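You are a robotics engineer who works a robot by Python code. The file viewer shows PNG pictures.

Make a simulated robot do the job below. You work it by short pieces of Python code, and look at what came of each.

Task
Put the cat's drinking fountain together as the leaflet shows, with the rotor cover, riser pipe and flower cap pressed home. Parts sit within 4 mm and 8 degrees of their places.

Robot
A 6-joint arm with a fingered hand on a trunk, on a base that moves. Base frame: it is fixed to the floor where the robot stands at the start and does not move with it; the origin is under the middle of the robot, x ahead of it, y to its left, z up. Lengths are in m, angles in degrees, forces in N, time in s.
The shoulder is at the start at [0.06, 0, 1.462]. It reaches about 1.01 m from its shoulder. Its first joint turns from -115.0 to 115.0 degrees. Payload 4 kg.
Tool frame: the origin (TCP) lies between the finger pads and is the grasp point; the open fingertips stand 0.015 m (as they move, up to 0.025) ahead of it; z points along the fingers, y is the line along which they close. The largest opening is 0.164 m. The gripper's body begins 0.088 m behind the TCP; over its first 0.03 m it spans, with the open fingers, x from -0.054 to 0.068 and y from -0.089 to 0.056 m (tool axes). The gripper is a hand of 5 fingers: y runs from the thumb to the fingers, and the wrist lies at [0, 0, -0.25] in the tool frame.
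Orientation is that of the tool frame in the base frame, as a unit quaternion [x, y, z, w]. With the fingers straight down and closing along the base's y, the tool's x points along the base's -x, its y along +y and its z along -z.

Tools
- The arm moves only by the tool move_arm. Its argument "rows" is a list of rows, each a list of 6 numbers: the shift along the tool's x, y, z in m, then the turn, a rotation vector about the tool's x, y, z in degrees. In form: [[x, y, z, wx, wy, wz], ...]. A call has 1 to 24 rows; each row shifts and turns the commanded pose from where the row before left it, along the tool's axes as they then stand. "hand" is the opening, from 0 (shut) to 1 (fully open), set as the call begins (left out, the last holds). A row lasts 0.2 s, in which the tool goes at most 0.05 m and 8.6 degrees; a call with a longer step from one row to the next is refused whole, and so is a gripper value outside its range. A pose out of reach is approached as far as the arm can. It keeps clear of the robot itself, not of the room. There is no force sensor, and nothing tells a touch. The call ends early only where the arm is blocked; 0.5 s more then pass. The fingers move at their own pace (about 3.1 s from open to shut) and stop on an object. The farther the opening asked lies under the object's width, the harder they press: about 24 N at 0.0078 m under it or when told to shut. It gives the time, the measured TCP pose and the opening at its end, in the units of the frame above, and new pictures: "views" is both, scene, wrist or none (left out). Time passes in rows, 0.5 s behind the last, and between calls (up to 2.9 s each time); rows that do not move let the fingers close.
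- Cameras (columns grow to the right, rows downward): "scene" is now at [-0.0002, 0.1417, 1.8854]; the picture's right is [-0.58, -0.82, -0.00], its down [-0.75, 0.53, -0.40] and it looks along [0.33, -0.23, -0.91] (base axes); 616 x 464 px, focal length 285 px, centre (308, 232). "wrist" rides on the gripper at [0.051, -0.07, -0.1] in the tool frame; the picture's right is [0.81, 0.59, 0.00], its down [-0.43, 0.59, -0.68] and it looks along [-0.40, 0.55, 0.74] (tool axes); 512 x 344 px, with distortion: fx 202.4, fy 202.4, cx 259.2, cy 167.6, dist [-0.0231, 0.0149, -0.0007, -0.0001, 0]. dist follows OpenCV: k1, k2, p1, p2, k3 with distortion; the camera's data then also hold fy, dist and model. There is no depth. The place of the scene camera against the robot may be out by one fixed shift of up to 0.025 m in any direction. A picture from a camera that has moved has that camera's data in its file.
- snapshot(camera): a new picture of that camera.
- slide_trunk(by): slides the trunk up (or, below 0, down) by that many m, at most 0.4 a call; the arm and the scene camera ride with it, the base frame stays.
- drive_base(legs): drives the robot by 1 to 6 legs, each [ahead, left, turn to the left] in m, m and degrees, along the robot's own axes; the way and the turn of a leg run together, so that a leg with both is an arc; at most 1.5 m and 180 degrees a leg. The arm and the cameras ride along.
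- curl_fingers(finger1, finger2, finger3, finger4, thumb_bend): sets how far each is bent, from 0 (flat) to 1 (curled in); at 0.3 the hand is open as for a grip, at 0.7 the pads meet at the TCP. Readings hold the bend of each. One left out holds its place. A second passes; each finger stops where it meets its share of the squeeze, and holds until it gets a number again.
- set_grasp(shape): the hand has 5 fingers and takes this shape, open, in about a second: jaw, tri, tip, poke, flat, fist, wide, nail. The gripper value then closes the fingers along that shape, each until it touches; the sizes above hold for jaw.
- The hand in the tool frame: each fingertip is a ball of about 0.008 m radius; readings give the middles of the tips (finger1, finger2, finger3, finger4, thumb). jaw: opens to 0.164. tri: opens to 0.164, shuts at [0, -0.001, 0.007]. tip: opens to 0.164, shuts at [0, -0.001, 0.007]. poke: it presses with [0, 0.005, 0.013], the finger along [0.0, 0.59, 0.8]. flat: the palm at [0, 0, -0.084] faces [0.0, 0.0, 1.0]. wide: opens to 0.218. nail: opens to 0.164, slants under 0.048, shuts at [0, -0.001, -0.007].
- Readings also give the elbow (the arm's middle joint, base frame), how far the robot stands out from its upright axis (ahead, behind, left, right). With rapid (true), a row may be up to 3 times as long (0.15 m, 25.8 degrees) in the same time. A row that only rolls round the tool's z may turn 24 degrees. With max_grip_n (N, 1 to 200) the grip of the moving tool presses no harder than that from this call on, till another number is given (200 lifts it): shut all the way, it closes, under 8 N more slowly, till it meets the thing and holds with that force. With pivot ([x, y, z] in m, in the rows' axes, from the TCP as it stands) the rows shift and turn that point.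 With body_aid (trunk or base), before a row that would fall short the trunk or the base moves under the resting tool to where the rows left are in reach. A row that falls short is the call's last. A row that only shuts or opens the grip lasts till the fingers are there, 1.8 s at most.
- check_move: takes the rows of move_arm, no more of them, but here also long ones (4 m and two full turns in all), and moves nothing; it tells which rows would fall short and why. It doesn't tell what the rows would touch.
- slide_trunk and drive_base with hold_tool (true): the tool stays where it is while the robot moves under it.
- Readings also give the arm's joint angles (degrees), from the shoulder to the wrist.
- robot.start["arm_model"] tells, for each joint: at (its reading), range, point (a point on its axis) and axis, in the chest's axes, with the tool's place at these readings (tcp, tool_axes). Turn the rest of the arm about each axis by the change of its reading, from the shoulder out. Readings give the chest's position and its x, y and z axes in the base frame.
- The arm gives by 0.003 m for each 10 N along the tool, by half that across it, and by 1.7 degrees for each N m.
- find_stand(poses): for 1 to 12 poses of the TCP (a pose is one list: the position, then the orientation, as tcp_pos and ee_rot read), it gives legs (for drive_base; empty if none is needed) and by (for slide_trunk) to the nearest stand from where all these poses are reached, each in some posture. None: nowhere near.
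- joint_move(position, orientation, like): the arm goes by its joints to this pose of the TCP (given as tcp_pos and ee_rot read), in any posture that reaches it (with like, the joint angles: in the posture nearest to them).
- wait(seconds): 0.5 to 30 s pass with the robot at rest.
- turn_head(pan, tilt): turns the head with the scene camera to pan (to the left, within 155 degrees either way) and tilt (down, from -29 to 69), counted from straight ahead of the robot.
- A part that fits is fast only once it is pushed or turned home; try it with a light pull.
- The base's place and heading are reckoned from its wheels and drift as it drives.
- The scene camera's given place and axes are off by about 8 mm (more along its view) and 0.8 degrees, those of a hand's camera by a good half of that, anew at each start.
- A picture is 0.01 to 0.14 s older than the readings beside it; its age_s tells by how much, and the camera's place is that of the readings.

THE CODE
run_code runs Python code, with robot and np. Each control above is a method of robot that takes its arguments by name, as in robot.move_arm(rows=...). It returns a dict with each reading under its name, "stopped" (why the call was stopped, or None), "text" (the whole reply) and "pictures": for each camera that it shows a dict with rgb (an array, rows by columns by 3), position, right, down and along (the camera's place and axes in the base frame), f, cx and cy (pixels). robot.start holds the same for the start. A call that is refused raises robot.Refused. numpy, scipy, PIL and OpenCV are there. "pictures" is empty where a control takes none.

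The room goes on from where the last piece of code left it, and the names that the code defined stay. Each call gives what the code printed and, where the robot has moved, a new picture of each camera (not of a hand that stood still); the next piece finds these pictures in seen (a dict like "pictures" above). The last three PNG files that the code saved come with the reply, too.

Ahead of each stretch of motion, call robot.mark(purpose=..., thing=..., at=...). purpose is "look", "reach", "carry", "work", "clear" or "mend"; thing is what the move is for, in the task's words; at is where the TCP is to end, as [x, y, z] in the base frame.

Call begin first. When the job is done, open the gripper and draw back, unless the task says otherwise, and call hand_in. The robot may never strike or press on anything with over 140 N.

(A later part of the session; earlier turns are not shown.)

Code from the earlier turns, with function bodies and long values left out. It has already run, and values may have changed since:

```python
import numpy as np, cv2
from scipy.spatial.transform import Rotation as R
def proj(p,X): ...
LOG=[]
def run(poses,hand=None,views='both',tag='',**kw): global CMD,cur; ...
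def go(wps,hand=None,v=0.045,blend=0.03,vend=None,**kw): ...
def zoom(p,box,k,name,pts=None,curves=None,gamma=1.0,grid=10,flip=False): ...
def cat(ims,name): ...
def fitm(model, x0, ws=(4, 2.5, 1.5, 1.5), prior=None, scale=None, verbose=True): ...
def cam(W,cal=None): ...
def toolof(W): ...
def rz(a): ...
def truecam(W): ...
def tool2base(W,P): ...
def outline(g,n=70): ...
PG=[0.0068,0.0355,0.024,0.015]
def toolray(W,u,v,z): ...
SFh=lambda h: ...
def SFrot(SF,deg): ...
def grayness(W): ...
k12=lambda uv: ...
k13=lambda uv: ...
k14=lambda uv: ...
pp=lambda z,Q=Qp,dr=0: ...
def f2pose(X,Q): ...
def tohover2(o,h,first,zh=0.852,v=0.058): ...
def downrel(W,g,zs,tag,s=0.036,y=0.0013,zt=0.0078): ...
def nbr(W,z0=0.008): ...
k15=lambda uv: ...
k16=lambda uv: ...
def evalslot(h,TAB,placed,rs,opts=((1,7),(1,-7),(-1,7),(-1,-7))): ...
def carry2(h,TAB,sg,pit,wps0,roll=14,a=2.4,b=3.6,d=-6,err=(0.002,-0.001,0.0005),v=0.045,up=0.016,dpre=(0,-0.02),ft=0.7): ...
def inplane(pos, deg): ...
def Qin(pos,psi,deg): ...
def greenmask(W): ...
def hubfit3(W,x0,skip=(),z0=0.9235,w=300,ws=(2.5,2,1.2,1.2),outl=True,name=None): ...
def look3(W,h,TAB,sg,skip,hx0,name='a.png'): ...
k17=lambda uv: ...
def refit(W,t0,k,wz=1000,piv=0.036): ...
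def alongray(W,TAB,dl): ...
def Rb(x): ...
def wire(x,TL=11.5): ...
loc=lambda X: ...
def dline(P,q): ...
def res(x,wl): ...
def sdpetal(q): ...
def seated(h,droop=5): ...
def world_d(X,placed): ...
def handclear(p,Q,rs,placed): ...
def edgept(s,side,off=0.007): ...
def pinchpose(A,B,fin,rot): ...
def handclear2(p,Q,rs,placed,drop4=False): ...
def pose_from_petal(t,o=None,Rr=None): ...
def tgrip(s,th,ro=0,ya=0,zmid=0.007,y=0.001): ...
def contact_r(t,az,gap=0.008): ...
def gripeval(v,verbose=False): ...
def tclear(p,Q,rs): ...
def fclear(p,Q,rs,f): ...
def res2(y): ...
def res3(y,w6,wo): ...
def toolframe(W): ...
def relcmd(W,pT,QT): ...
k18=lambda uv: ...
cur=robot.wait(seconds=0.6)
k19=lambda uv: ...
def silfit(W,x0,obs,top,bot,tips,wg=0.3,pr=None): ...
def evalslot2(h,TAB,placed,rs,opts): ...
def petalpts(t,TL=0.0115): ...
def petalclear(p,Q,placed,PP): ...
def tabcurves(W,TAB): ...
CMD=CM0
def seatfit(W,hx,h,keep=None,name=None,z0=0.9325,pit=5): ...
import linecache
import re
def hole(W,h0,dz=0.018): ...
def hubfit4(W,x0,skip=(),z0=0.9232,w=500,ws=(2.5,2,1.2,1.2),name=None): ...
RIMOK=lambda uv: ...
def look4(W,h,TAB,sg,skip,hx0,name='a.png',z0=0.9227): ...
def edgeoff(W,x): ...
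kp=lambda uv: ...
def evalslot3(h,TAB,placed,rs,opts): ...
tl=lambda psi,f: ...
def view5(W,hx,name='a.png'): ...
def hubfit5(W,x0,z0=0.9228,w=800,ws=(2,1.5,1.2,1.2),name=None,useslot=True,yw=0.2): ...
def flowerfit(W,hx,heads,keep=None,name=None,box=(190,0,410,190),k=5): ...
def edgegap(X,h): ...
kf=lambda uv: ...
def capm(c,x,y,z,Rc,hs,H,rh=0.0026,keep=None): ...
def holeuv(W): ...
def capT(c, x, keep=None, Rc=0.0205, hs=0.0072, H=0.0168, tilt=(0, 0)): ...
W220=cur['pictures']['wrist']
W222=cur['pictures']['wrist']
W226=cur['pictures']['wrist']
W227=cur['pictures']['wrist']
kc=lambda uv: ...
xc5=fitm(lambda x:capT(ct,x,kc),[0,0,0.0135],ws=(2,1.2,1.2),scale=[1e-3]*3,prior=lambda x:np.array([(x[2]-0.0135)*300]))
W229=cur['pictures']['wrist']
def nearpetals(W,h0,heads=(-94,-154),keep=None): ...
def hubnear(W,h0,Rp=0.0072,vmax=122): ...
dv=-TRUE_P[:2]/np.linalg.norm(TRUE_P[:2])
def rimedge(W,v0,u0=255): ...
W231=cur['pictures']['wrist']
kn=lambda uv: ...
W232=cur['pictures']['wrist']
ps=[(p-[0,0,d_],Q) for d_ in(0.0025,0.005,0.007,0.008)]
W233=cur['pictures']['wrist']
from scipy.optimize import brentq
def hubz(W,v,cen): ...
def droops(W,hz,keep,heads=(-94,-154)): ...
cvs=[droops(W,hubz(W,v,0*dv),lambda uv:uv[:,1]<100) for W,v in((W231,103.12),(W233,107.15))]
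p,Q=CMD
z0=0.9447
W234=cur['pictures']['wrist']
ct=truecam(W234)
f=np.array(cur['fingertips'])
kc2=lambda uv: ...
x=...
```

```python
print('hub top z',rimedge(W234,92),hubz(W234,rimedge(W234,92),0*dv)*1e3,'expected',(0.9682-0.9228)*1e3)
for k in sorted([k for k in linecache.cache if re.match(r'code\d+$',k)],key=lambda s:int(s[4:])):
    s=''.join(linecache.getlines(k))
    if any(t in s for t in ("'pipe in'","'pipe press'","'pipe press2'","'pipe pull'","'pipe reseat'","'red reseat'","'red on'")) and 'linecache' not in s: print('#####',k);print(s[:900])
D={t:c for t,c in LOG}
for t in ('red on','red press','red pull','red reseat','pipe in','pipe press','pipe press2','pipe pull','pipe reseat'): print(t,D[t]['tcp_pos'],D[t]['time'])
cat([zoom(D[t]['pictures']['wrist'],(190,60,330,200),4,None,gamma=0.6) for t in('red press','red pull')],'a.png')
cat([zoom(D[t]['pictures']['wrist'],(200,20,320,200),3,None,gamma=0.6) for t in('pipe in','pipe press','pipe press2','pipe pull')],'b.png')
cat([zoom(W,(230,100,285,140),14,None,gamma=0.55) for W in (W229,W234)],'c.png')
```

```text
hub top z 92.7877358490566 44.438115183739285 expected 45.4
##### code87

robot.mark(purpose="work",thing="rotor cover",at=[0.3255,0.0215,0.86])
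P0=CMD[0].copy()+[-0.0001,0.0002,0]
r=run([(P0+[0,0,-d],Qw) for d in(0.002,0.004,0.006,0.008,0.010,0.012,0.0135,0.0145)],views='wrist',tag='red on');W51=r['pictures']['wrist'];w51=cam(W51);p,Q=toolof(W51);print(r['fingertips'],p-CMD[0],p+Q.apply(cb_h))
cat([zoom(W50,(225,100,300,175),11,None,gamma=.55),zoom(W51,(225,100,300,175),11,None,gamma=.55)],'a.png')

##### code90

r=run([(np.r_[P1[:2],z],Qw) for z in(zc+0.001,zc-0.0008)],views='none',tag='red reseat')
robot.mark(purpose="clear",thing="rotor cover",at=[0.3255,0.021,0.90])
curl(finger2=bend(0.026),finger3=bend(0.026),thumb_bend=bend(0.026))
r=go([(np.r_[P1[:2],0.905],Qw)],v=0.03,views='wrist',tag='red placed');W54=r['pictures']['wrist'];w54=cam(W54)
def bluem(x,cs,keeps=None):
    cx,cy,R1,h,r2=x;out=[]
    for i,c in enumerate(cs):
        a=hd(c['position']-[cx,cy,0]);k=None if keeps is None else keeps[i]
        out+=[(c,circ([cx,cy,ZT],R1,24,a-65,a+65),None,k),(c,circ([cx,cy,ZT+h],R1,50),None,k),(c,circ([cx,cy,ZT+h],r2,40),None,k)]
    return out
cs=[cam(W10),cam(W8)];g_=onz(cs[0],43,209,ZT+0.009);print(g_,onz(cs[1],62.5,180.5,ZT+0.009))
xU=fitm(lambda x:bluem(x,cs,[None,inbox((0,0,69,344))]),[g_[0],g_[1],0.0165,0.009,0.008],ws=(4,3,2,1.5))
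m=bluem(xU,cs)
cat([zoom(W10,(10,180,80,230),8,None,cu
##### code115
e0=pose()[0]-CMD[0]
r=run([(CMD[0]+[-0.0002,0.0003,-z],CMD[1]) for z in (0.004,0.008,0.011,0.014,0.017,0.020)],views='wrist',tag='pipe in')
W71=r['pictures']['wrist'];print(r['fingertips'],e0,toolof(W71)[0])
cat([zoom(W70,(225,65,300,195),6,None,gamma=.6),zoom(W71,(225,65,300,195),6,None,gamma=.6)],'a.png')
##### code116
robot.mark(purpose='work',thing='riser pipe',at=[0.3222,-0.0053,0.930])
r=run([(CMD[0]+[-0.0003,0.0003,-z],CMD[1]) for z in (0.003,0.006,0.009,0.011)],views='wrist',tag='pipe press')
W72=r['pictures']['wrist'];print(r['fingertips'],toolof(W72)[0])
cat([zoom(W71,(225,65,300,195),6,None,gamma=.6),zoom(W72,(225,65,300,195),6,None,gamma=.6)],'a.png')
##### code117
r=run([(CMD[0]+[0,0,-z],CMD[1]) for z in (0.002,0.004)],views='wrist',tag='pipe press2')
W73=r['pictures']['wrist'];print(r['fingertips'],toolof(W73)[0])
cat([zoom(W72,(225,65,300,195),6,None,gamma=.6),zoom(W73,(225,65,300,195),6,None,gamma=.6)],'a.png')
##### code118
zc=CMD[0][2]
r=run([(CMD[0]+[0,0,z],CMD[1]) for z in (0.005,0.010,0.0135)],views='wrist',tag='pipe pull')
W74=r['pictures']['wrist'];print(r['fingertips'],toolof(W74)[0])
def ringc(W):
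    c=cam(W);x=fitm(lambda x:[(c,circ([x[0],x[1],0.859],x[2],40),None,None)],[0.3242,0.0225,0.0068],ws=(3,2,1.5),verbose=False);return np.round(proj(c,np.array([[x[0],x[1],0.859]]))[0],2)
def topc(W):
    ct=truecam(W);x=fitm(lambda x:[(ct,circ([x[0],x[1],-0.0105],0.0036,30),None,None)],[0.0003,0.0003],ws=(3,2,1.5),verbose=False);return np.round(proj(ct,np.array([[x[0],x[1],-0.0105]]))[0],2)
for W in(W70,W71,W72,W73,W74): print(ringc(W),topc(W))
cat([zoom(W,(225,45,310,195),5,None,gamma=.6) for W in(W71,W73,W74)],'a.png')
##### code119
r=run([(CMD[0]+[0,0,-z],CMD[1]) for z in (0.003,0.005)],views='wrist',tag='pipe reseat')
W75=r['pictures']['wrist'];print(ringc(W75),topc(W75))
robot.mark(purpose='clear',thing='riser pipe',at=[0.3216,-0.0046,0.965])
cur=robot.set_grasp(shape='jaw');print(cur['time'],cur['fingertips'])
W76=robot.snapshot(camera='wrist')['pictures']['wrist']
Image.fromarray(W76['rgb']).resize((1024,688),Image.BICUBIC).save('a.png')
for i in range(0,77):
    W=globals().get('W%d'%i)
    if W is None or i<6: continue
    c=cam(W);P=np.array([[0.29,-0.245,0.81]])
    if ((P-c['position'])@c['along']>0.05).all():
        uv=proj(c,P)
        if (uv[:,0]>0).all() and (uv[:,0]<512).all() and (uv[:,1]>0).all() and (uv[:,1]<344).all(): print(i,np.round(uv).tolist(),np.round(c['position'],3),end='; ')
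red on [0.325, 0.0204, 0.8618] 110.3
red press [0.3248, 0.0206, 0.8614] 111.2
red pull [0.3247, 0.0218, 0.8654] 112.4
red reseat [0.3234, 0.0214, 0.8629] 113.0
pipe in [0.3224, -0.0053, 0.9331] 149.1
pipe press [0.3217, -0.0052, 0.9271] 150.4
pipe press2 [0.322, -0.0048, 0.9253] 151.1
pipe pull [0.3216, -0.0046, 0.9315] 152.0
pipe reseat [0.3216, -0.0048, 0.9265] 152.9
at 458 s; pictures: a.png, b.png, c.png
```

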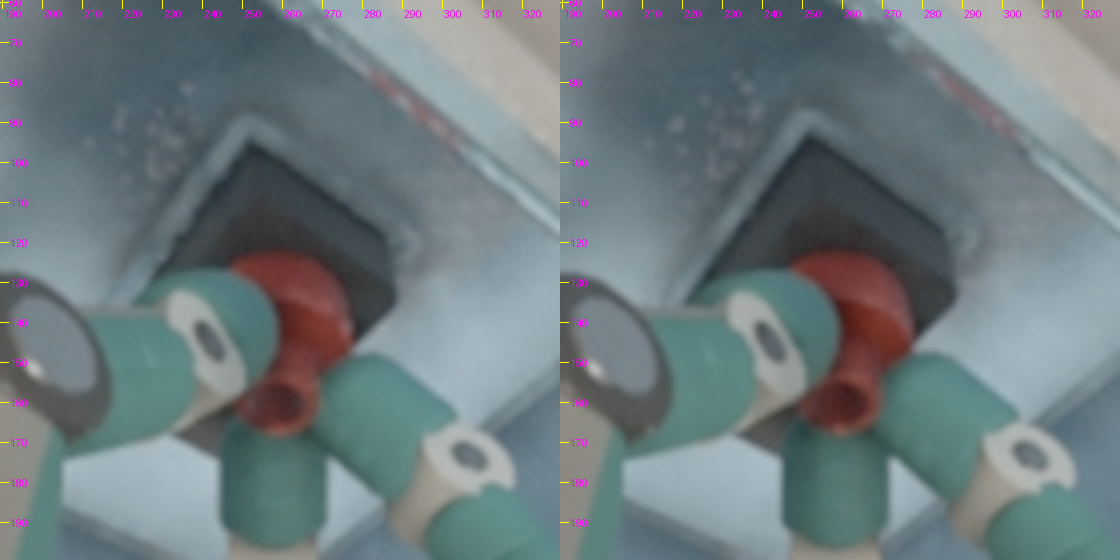

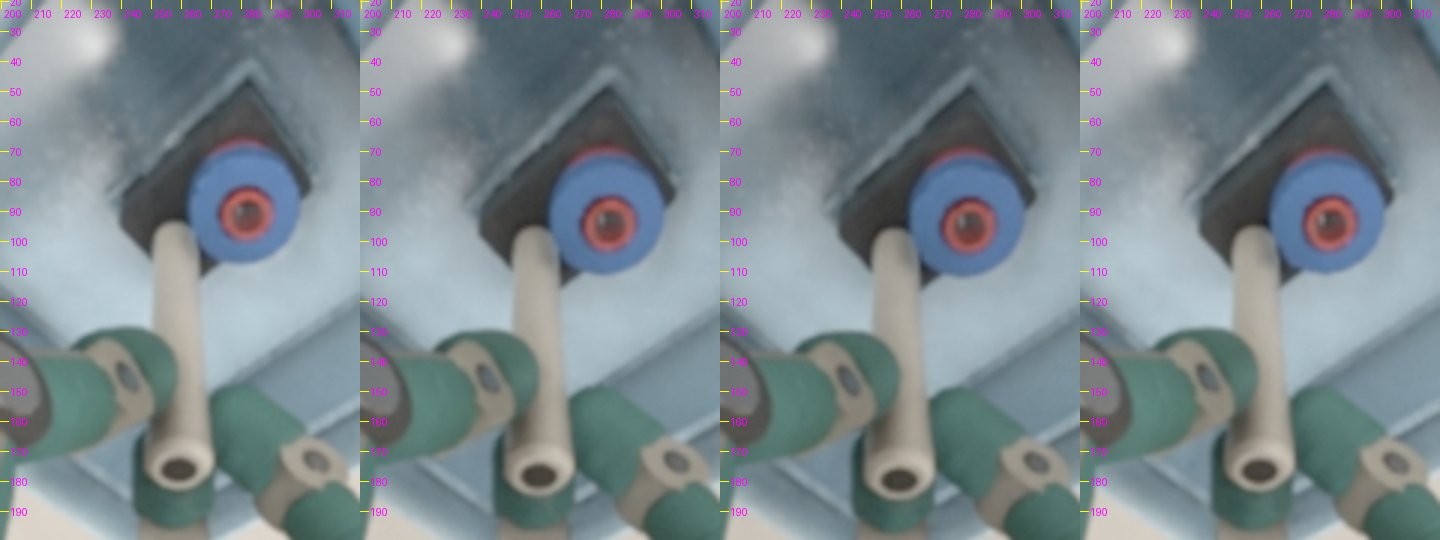

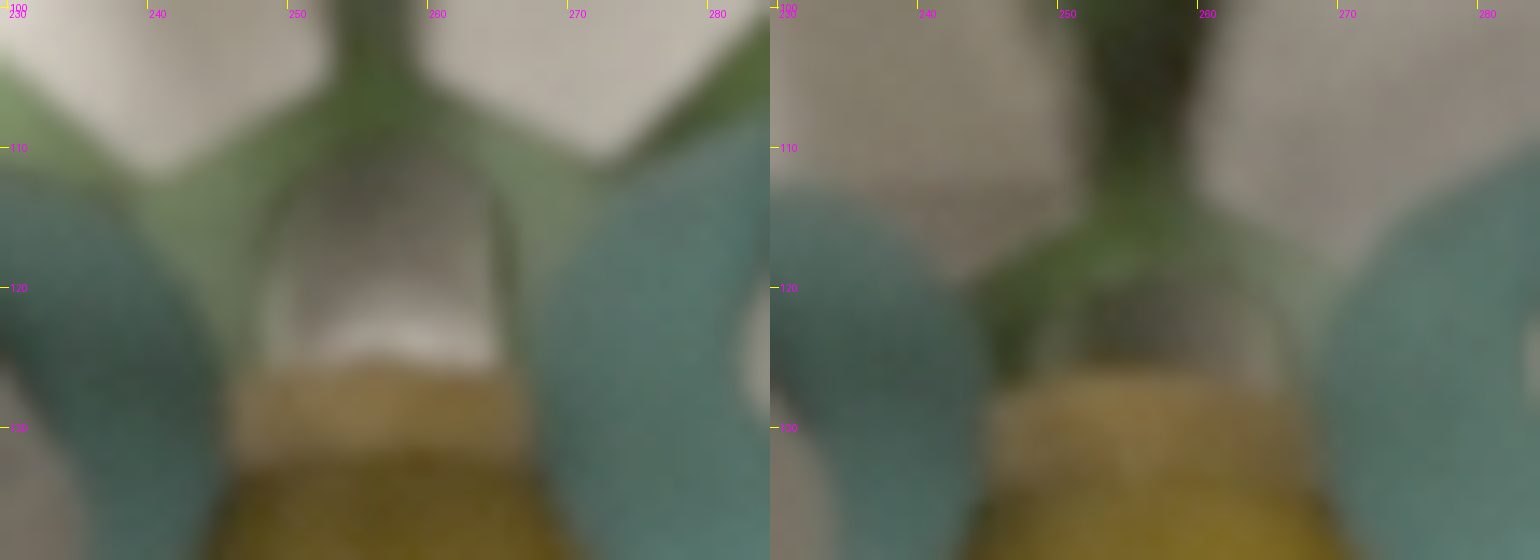

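```python
p,Q=CMD
robot.mark(purpose='mend',thing='flower cap',at=[float(p[0]),float(p[1]),0.945])
run([(np.r_[p[:2],z],Q) for z in(0.963,0.957,0.9535,0.950,0.947,0.9452)],hand=0.16,views='wrist',tag='cap on pipe2',max_grip_n=9);W235=cur['pictures']['wrist'];ct=truecam(W235)
f=np.array(cur['fingertips']);print(np.round(np.linalg.norm(f[:,:2],axis=1)*1e3,1),np.round(f[:,2]*1e3,1))
def capheight(W,v0):
    v=rimedge(W,v0);a=W['rgb'][160:176,249:265,0].astype(float)-W['rgb'][160:176,249:265,2];w=np.clip(0.6*np.median(a)-a,0,None);V,U=np.mgrid[160:176,249:265];hu,hv=(w*U).sum()/w.sum(),(w*V).sum()/w.sum()
    zh=hubz(W,v,0*dv);zc=brentq(lambda z:toolray(W,hu,hv,z)[:2]@dv,-0.03,0.03);print('rim',round(v,2),'hole',round(hu,2),round(hv,2),'cap top above hub',round((zh-zc)*1e3,1))
capheight(W235,106)
cat([zoom(W,(175,25,340,205),5,None,gamma=0.7) for W in (W232,W235)],'a.png')
```

```text
t 459.9 tcp [ 0.322  -0.0057  0.9454] err mm [ 2.8 -0.4  0.2] rot err [0. 0. 0.] w 0.0421 j [-17.9, 56.9, 0.0, 134.8, -0.3, -11.7, -71.9] chest z 1.4388 stopped None
[26.3 25.5 26.4 26.4 26.2] [4.5 5.2 5.4 4.7 4.1]
rim 105.83 hole 256.21 167.86 cap top above hub 28.0
at 460 s; pictures: scene, wrist, a.png
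```

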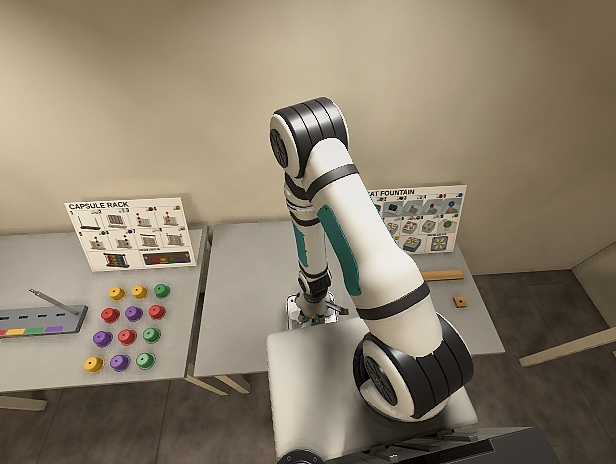

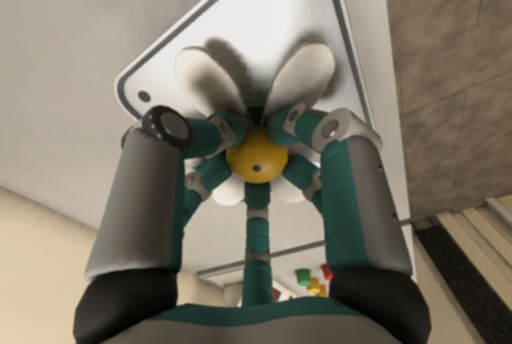

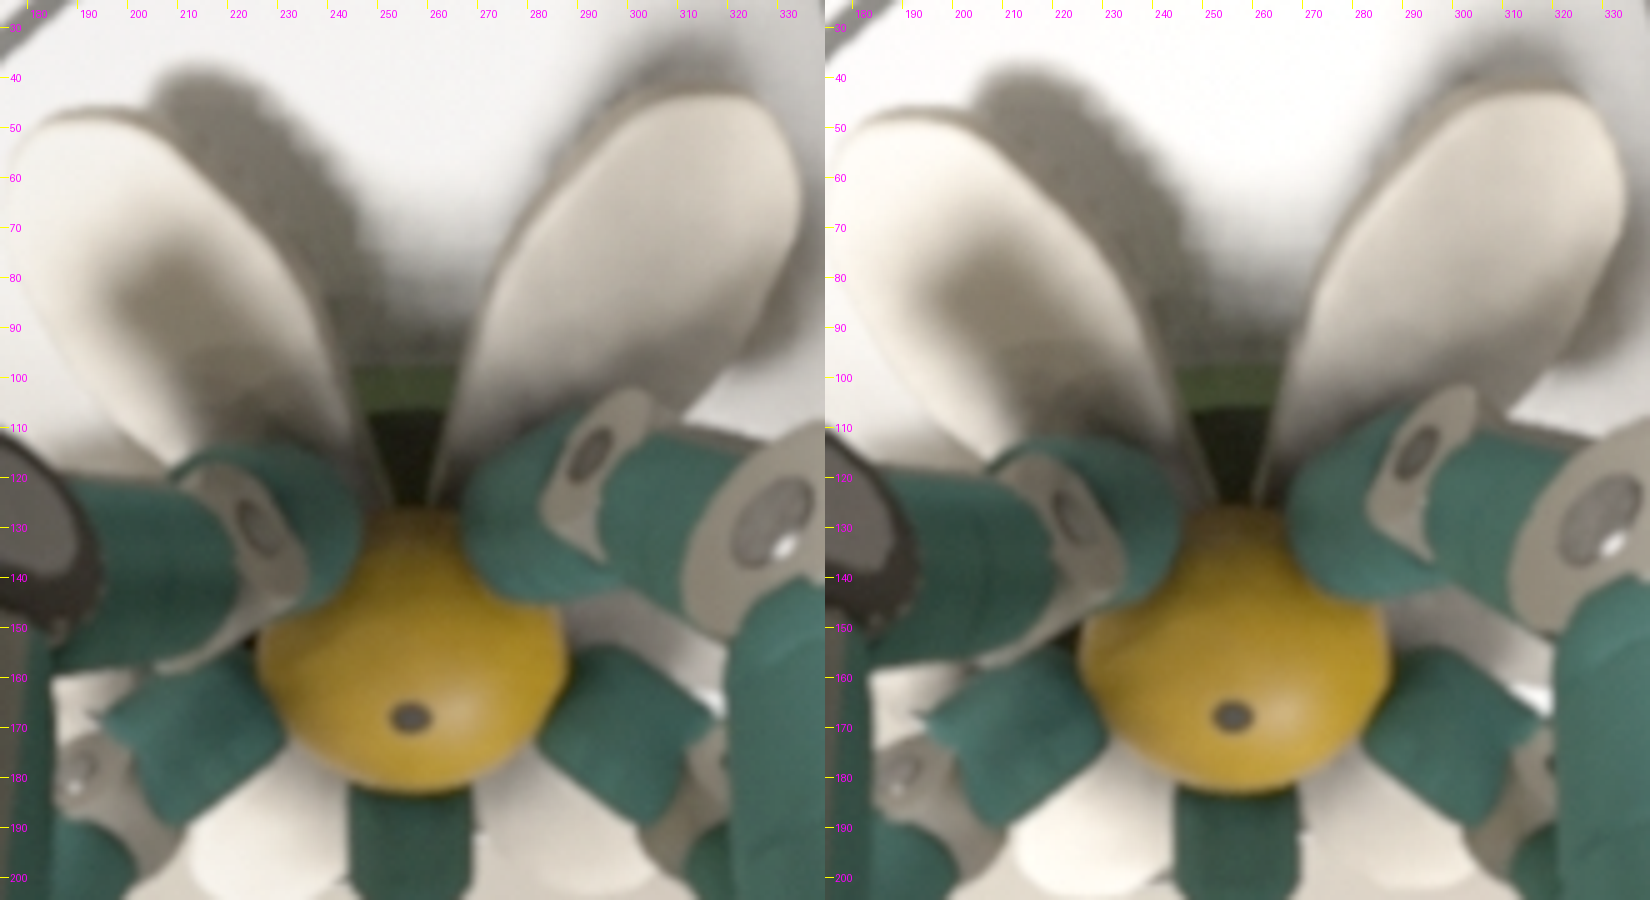

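```python
p,Q=CMD
robot.mark(purpose='clear',thing='flower cap',at=[float(p[0]),float(p[1]),0.969])
run([(np.r_[p[:2],z],Q) for z in(0.946,0.947,0.9475,0.952,0.960,0.966,0.969)],hand=0.33,views='wrist',tag='off cap2');W236=cur['pictures']['wrist'];ct=truecam(W236)
f=np.array(cur['fingertips']);print(np.round(np.linalg.norm(f[:,:2],axis=1)*1e3,1),np.round(f[:,2]*1e3,1))
kc2=lambda uv:((uv[:,0]>238)&(uv[:,0]<276))|(uv[:,1]>137)
x=fitm(lambda x:capT(ct,x,kc2,Rc=0.0208,H=0.017),[0,0,0.036],ws=(3,2,1.2,1.2),scale=[1e-3]*3,prior=lambda x:np.array([(x[2]-0.036)*300]));print(x*1e3,tool2base(W236,x));xcap=x
zoom(W236,(175,20,340,200),6,'a.png',gamma=0.8,curves=[proj(ct,P) for _,P,_,_ in capT(ct,x,Rc=0.0208,H=0.017)])
```

```text
t 462.6 tcp [ 0.3219 -0.0057  0.9681] err mm [ 2.7 -0.4 -0.9] rot err [0. 0. 0.] w 0.0545 j [-17.9, 52.4, 0.0, 137.4, -0.4, -9.9, -71.9] chest z 1.4388 stopped None
[35.3 34.3 34.7 34.5 35.9] [5.7 5.7 6.2 6.1 5.5]
fit [-0.0005 -0.0002  0.0337] n 66 med res px 0.12
[-0.476  -0.1786 33.6887] [ 0.3196 -0.0053  0.9352]
at 463 s; pictures: scene, wrist, a.png
```

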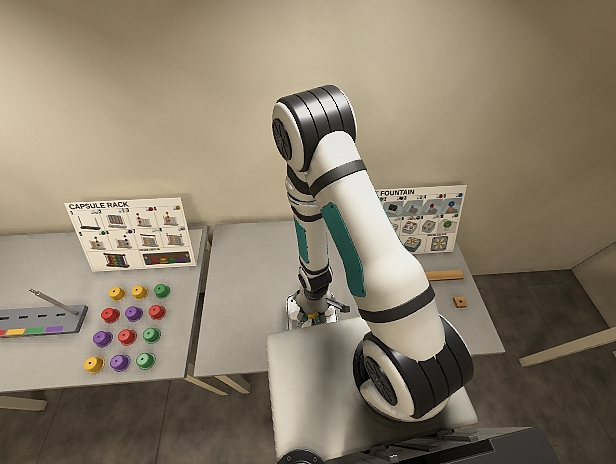

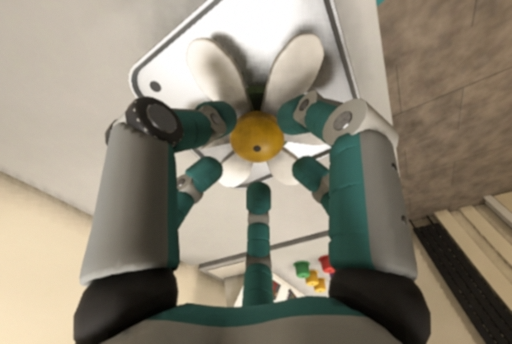

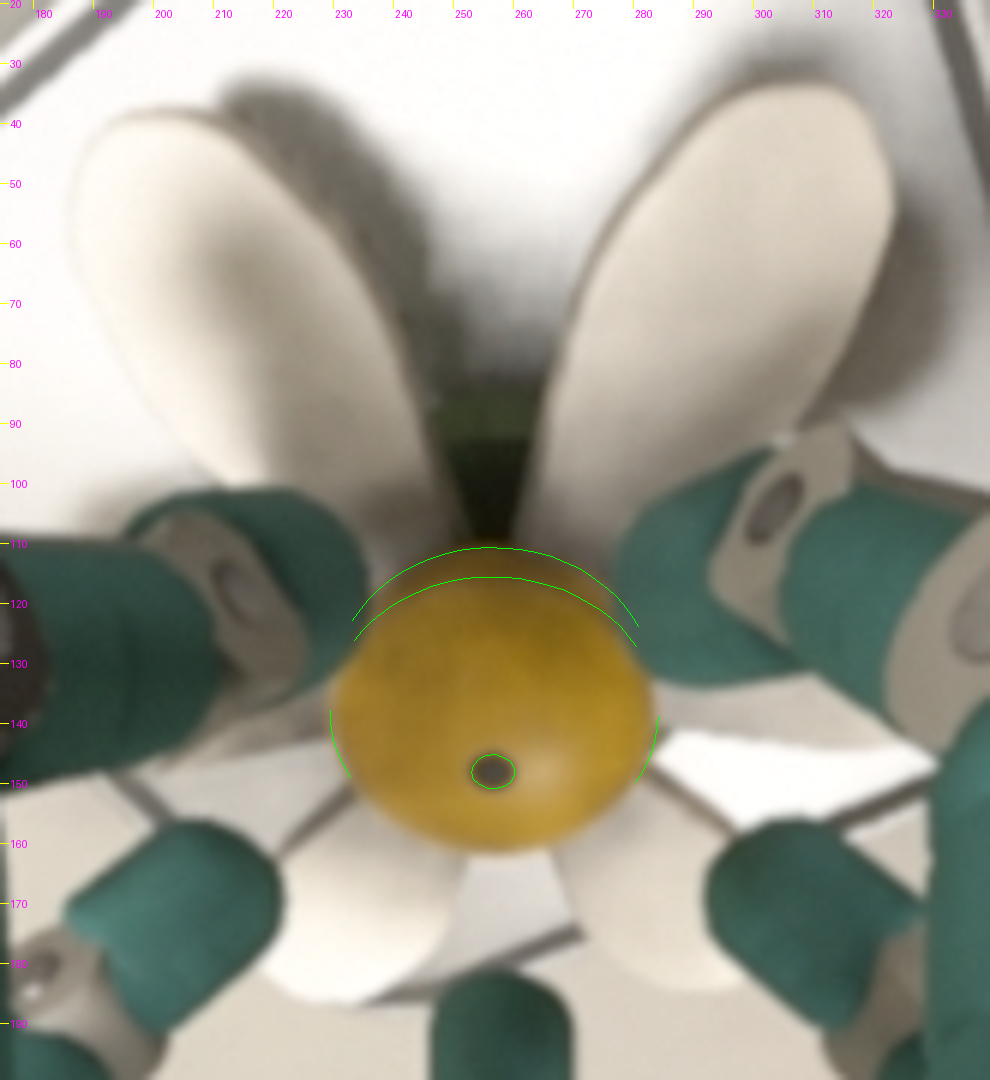

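```python
print('before: rim',rimedge(W236,92))
p,Q=CMD
robot.mark(purpose='work',thing='flower cap',at=[float(p[0]),float(p[1]),0.963])
run([(np.r_[p[:2],z],Q) for z in(0.969,0.969,0.9688,0.9685,0.968,0.966,0.963,0.960,0.957,0.9545,0.953)],hand=0.04,views='wrist',tag='cap top press',max_grip_n=16);W237=cur['pictures']['wrist'];ct=truecam(W237)
f=np.array(cur['fingertips']);print(np.round(np.linalg.norm(f[:,:2],axis=1)*1e3,1),np.round(f[:,2]*1e3,1))
print('rim',rimedge(W237,96))
cat([zoom(W,(175,20,340,200),5,None,gamma=0.7) for W in (W236,W237)],'a.png')
```

```text
before: rim 92.74561403508773
t 466.7 tcp [ 0.3227 -0.0053  0.9612] err mm [3.5 0.  8.2] rot err [ 0.  -0.1  0. ] w 0.0096 j [-18.1, 53.8, 0.0, 136.5, 0.1, -10.5, -72.2] chest z 1.4401 stopped None
[ 8.8  9.7  8.5  9.  11.5] [5.5 5.  4.8 5.5 6.5]
rim 94.88571428571429
at 467 s; pictures: scene, wrist, a.png
```

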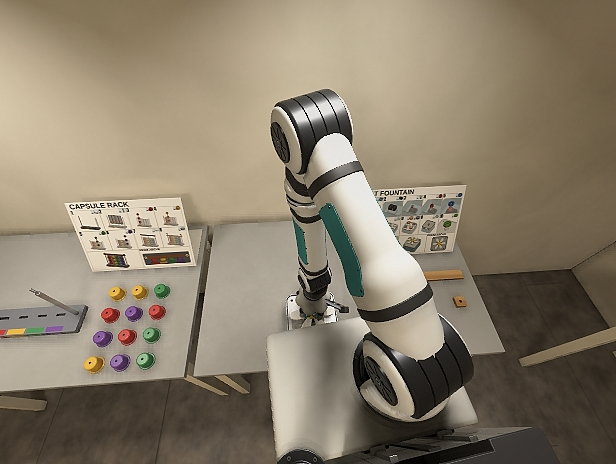

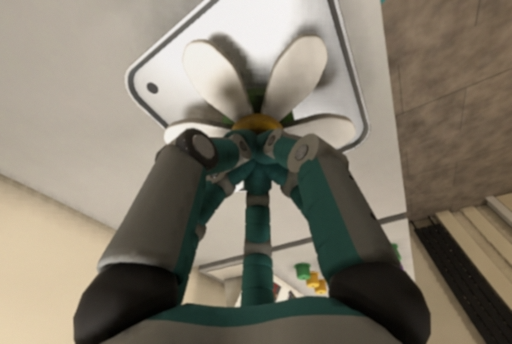

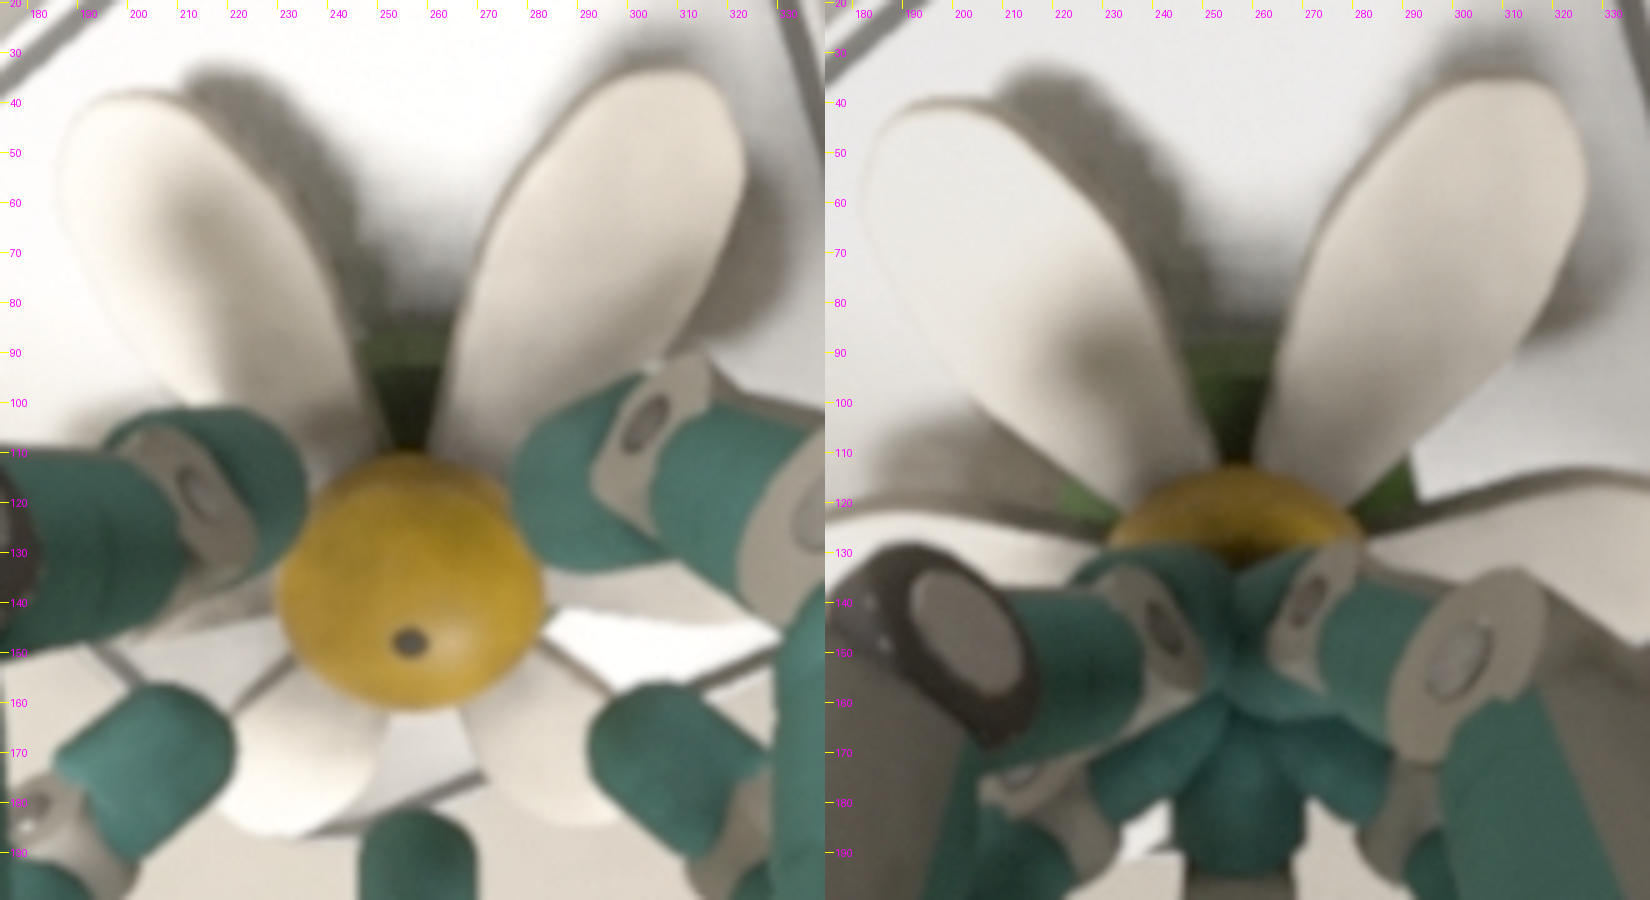

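```python
p,Q=CMD
run([(p-[0,0,0.0025],Q),(p-[0,0,0.0045],Q)],views='wrist',tag='cap top press2');W238=cur['pictures']['wrist'];ct=truecam(W238)
f=np.array(cur['fingertips']);print(np.round(np.linalg.norm(f[:,:2],axis=1)*1e3,1),np.round(f[:,2]*1e3,1))
def capedge(W,v0,u0=257):
    a=W['rgb'][v0-5:v0+6,u0-2:u0+3].astype(float).mean(1);col=a[:,0];g_=np.gradient(col);k=g_[1:-1].argmax()+1;w=np.clip(g_[k-1:k+2],0,None);return v0-5+k+(w[2]-w[0])/w.sum()*1.5
def underside(W,vr,vc):
    v=rimedge(W,vr);vc=capedge(W,vc);return v,vc
for W,vr,vc,z in((W236,92,110,0.9681),(W237,95,112,0.9612),(W238,95,112,cur['tcp_pos'][2])):
    v,v2=underside(W,vr,vc);zh=z-0.9228;cen=toolray(W,256.3,v,zh)[:2]@dv+0.0294
    zc=brentq(lambda q:toolray(W,256.3,v2,q)[:2]@dv-cen+0.0208,0.0,0.08);print(round(v,2),round(v2,2),'axis along',round(cen*1e3,2),'cap underside above hub',round((zh-zc)*1e3,2))
cat([zoom(W,(160,20,365,150),4,None,gamma=0.8) for W in (W237,W238)],'a.png')
```

```text
t 467.6 tcp [ 0.3225 -0.0056  0.9611] err mm [ 3.3 -0.3 12.6] rot err [-0.2 -0.2  0. ] w 0.0092 j [-18.2, 53.9, 0.0, 136.4, 1.1, -10.5, -73.0] chest z 1.4404 stopped None
[ 7.1  8.4  8.8  8.2 10.4] [3.9 3.5 3.5 4.2 6.1]
92.75 110.19 axis along 0.33 cap underside above hub 10.38
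94.89 112.88 axis along -0.99 cap underside above hub 10.05
95.19 113.02 axis along -0.81 cap underside above hub 9.82
at 468 s; pictures: scene, wrist, a.png
```

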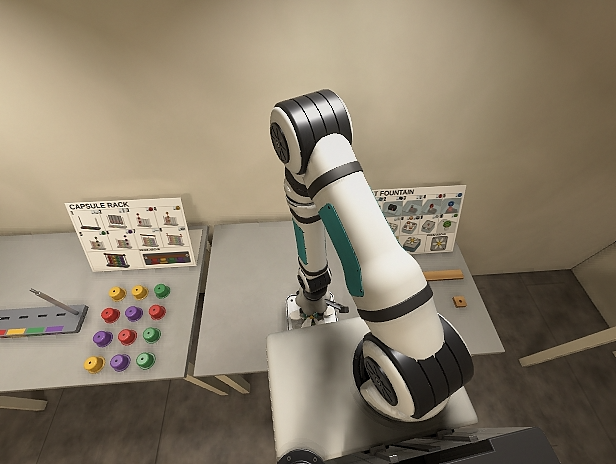

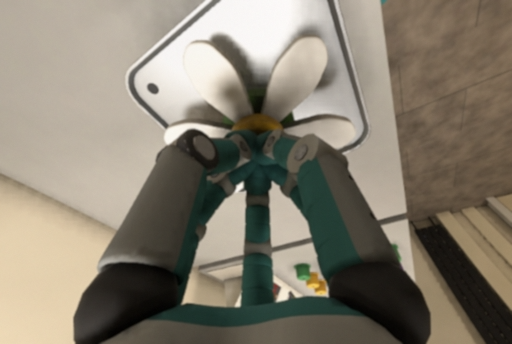

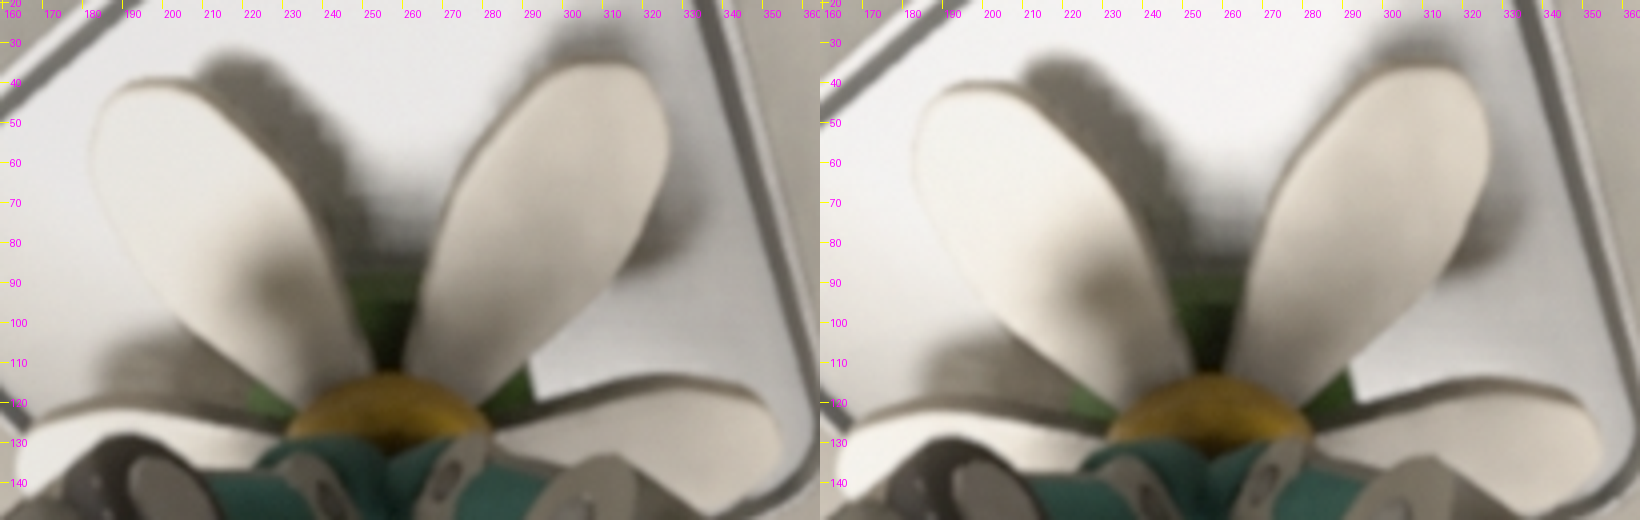

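```python
from PIL import Image
im=np.concatenate([W236['rgb'],W238['rgb']],axis=0)
Image.fromarray(im).resize((1024,1376),Image.LANCZOS).save('/tmp/a.png')
print(cur['text'])
```

```text
time: 467.6
tcp_pos: [0.3225, -0.0056, 0.9611]
ee_rot: [0.0, 1.0, -0.002, 0.002]
width: 0.0092
shape: jaw
bend: [0.71, 0.71, 0.71, 0.71, 0.67]
fingertips: [[0.0065, -0.0029, 0.0039], [0.0055, 0.0063, 0.0035], [-0.005, 0.0072, 0.0035], [-0.0073, -0.0038, 0.0042], [0.0002, -0.0104, 0.0061]]
joint angles: [-18.2, 53.9, 0.0, 136.4, 1.1, -10.5, -73.0]
elbow: [0.3523, 0.0047, 1.6183]
joints allow a turn about the tool's z of: [240.0, -100.0]
trunk travel left (down, up): [-0.969, 0.021]
robot x, y, heading: [0.0003, -0.0929, 0.1]
stands out: [0.43, 0.308, 0.308, 0.308]
chest position: [-0.0006, -0.0902, 1.4404]
chest axes: [[1.0, -0.0012, 0.0003], [0.0012, 1.0, -0.0006], [-0.0003, 0.0006, 1.0]]
head pan, tilt: [-10.0, 55.1]
at 468 s; pictures: a.png
```

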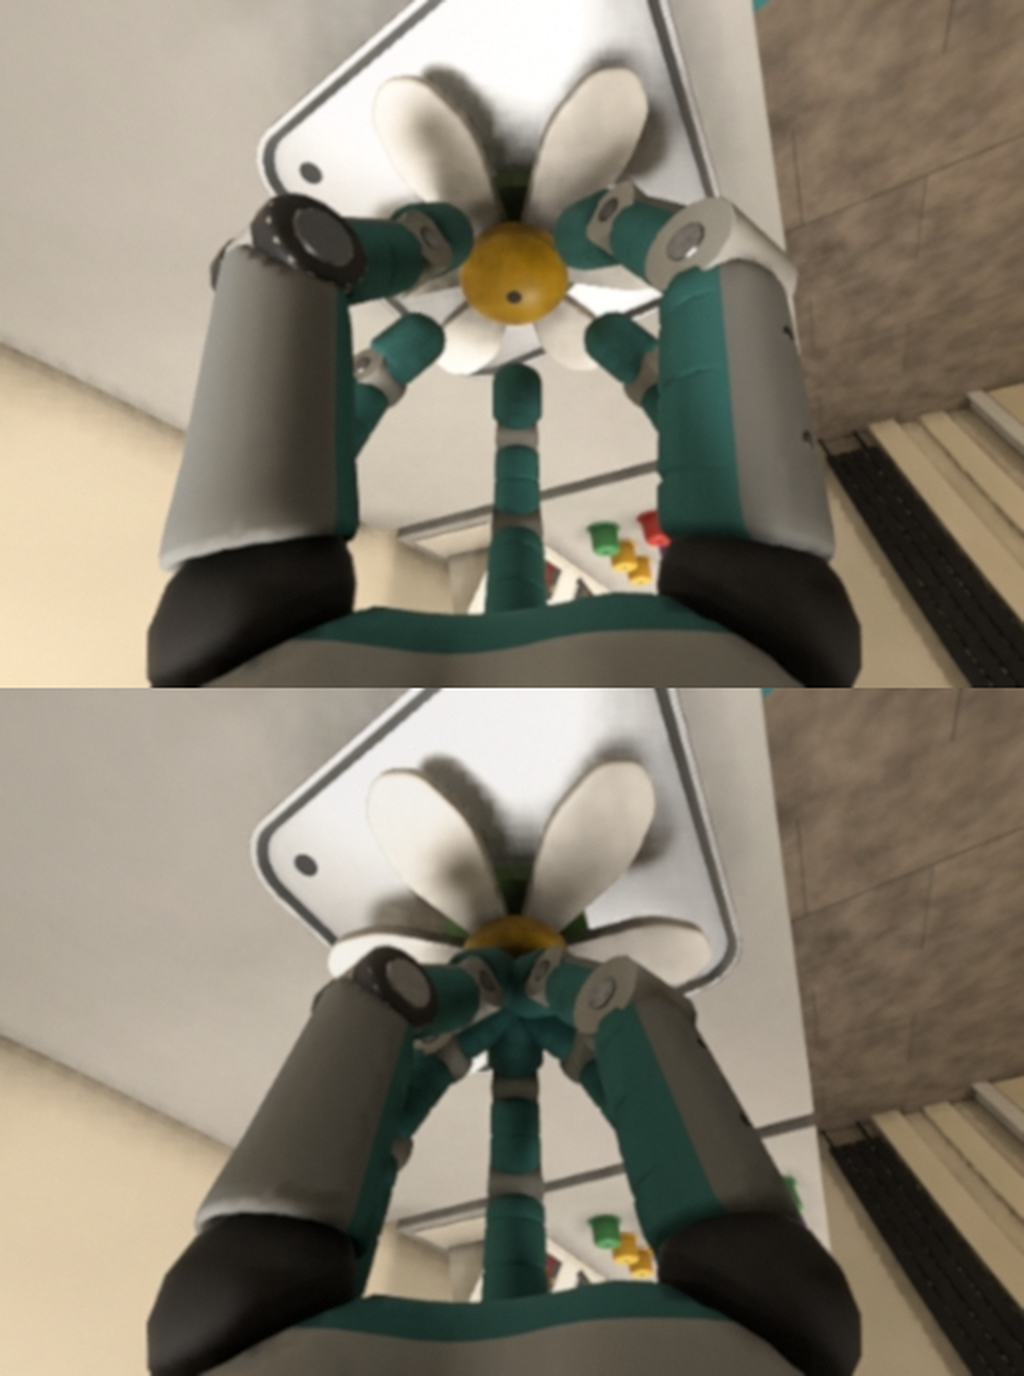

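```python
p0,Q0=CMD
robot.mark(purpose='clear',thing='flower cap',at=[0.3212,-0.0055,0.969])
r=run([(np.array([0.3198,-0.0053,0.955]),Q0),(np.array([0.3206,-0.0054,0.962]),Q0),(np.array([0.3212,-0.0055,0.969]),Q0)],views='wrist',tag='unload cap')
W239=r['pictures']['wrist']
print(LOG[200][1]['tcp_pos'],r['tcp_pos'])
im=np.concatenate([W238['rgb'][20:180,150:370],W239['rgb'][20:180,150:370],W236['rgb'][20:180,150:370]],axis=0)
Image.fromarray(im).resize((220*3,480*3),Image.LANCZOS).save('/tmp/a.png')
```

```text
t 468.6 tcp [ 0.3234 -0.0058  0.9692] err mm [ 2.2 -0.3  0.2] rot err [-0.1  0.   0.1] w 0.0073 j [-17.7, 52.4, 0.0, 137.2, -0.3, -9.6, -72.0] chest z 1.4393 stopped None
[0.3219, -0.0057, 0.9681] [0.3234, -0.0058, 0.9692]
at 469 s; pictures: scene, wrist, a.png
```

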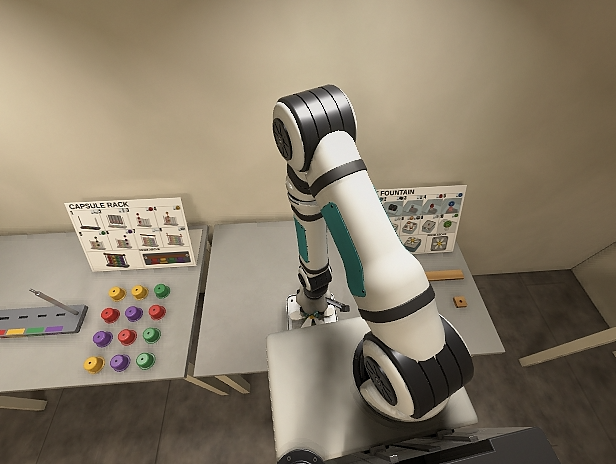

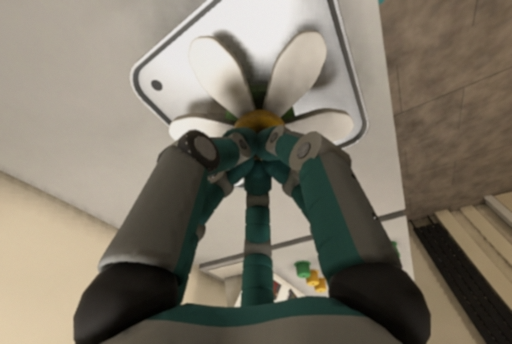

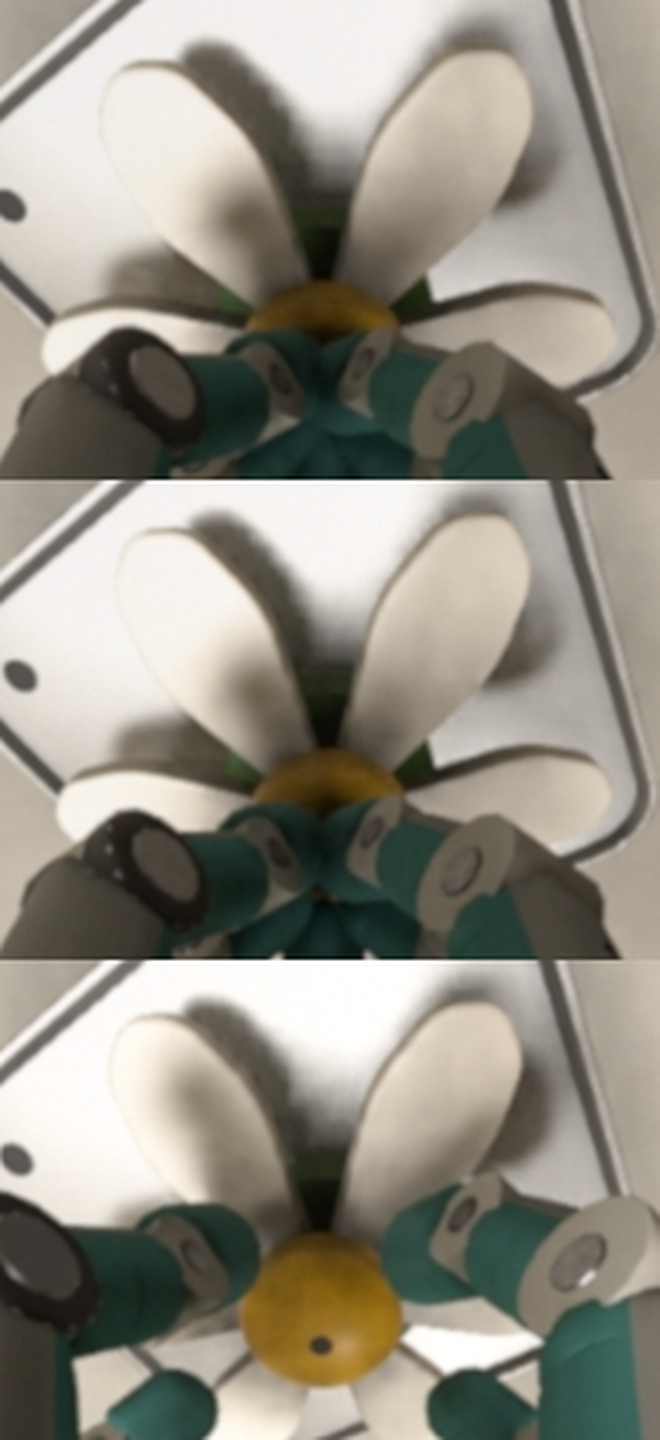

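```python
print(dv)
for nm,W in [('236',W236),('237',W237),('238',W238),('239',W239)]:
    print(nm,W['position'])
    a=W['rgb'][80:125,255:260].astype(float).mean(1)
    print(np.round(a[:,0]).astype(int)); print(np.round(a[:,1]).astype(int))
```

```text
[-0.6068  0.7949]
236 [ 0.2687 -0.0761  1.0705]
[ 70  62  52  46  43  40  40  40  39  39  39  38  34  25  20  18  17  15
  14  14  13  12  13  12  12  12  12  12  13  17  33  54  64  67  69  74
  80  86  93  96  99 102 105 107 111]
[68 60 50 45 43 41 43 44 43 43 43 43 38 28 22 20 19 17 16 15 13 13 12 12
 12 12 12 12 11 12 24 40 47 48 49 52 57 62 66 69 71 73 75 76 79]
237 [ 0.2697 -0.0745  1.0637]
[73 67 59 51 45 42 43 42 39 37 34 34 35 33 29 23 18 17 16 15 14 13 12 12
 11 11 10 10  9  9 10 11 22 40 55 61 64 67 69 70 71 70 67 64 61]
[71 65 57 48 43 40 42 43 41 40 39 39 39 37 34 28 22 21 20 19 18 16 15 13
 12 12 11 10 10 10  9  8 15 29 40 44 46 48 50 50 51 50 47 45 43]
238 [ 0.2687 -0.0742  1.0624]
[79 73 66 58 49 45 45 46 44 41 39 37 36 36 34 29 21 18 17 17 16 15 15 13
 12 12 12 12 11 11 11 11 19 38 56 65 69 72 73 75 75 77 76 74 70]
[77 71 64 56 47 44 43 45 45 44 43 42 42 42 40 34 26 22 21 20 20 18 17 15
 14 13 13 13 12 11 10  9 13 27 41 48 49 52 53 54 54 55 54 53 50]
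239 [ 0.2723 -0.0764  1.0695]
[58 51 46 45 43 38 36 35 35 35 33 30 26 23 21 20 19 17 14 13 12 12 12 12
 13 14 16 18 25 41 58 67 72 75 79 81 82 82 82 78 73 68 64 59 53]
[57 50 45 44 44 41 40 39 39 39 38 34 31 28 26 24 22 19 16 14 12 13 12 11
 12 13 14 15 19 30 43 49 52 54 57 60 60 60 59 56 53 49 46 42 37]
at 469 s; pictures: none, as the robot has not moved
```

```python
def und(W,vr,vc):
    v,c=underside(W,vr,vc)
    zh=hubz(W,v,0*dv)
    # keep the true centre offset: use measured TCP offset from the flower axis
    zc=brentq(lambda z:toolray(W,257,c,z)[:2]@dv+0.0208,-0.02,0.06)
    return round(v,2),round(c,2),round(zh*1e3,1),round((zh-zc)*1e3,2)
print(und(W236,92,110),und(W237,95,112),und(W238,95,113),und(W239,91,109))
# base-frame version with the reading
def und2(W,vr,vc,cen=np.array([0.3215,-0.0055])):
    v,c=underside(W,vr,vc)
    C=cam(W) if False else W
    out=[]
    return v,c
```

```text
(np.float64(92.75), np.float64(110.19), 44.5, 10.22) (np.float64(94.89), np.float64(112.88), 40.7, 10.48) (np.float64(95.19), np.float64(113.02), 40.2, 10.16) (np.float64(91.9), np.float64(109.06), 46.0, 9.99)
at 469 s; pictures: none, as the robot has not moved
```

```python
print(np.round(np.array(cur['fingertips'])*1000,1))
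cen=np.array([0.3217,-0.0056]);dd=np.array([0.6,0.8])
xy=cen+0.026*dd-np.array([0.001,0])
robot.mark(purpose='work',thing='flower cap',at=[xy[0],xy[1],0.957])
r=go([(np.array([xy[0],xy[1],0.968]),Q0),(np.array([xy[0],xy[1],0.9615]),Q0)],v=0.015,blend=0.008,vend=0.004,views='wrist',tag='cap rim')
W240=r['pictures']['wrist']
Image.fromarray(W240['rgb'][20:180,150:370]).resize((220*5,160*5),Image.LANCZOS).save('/tmp/a.png')
```

```text
[[ 10.5  -3.5   5.8]
 [  7.5   8.6   7.3]
 [ -6.9   9.1   6.1]
 [ -9.9  -3.6   5.7]
 [  0.1 -11.7   7.7]]
t 469.8 tcp [0.3391 0.0144 0.9613] err mm [ 2.8 -0.8 -0.2] rot err [-0.1  0.   0.1] w 0.007 j [-20.7, 53.4, 0.0, 133.5, -0.3, -6.9, -69.2] chest z 1.4396 stopped None
at 470 s; pictures: scene, wrist, a.png
```

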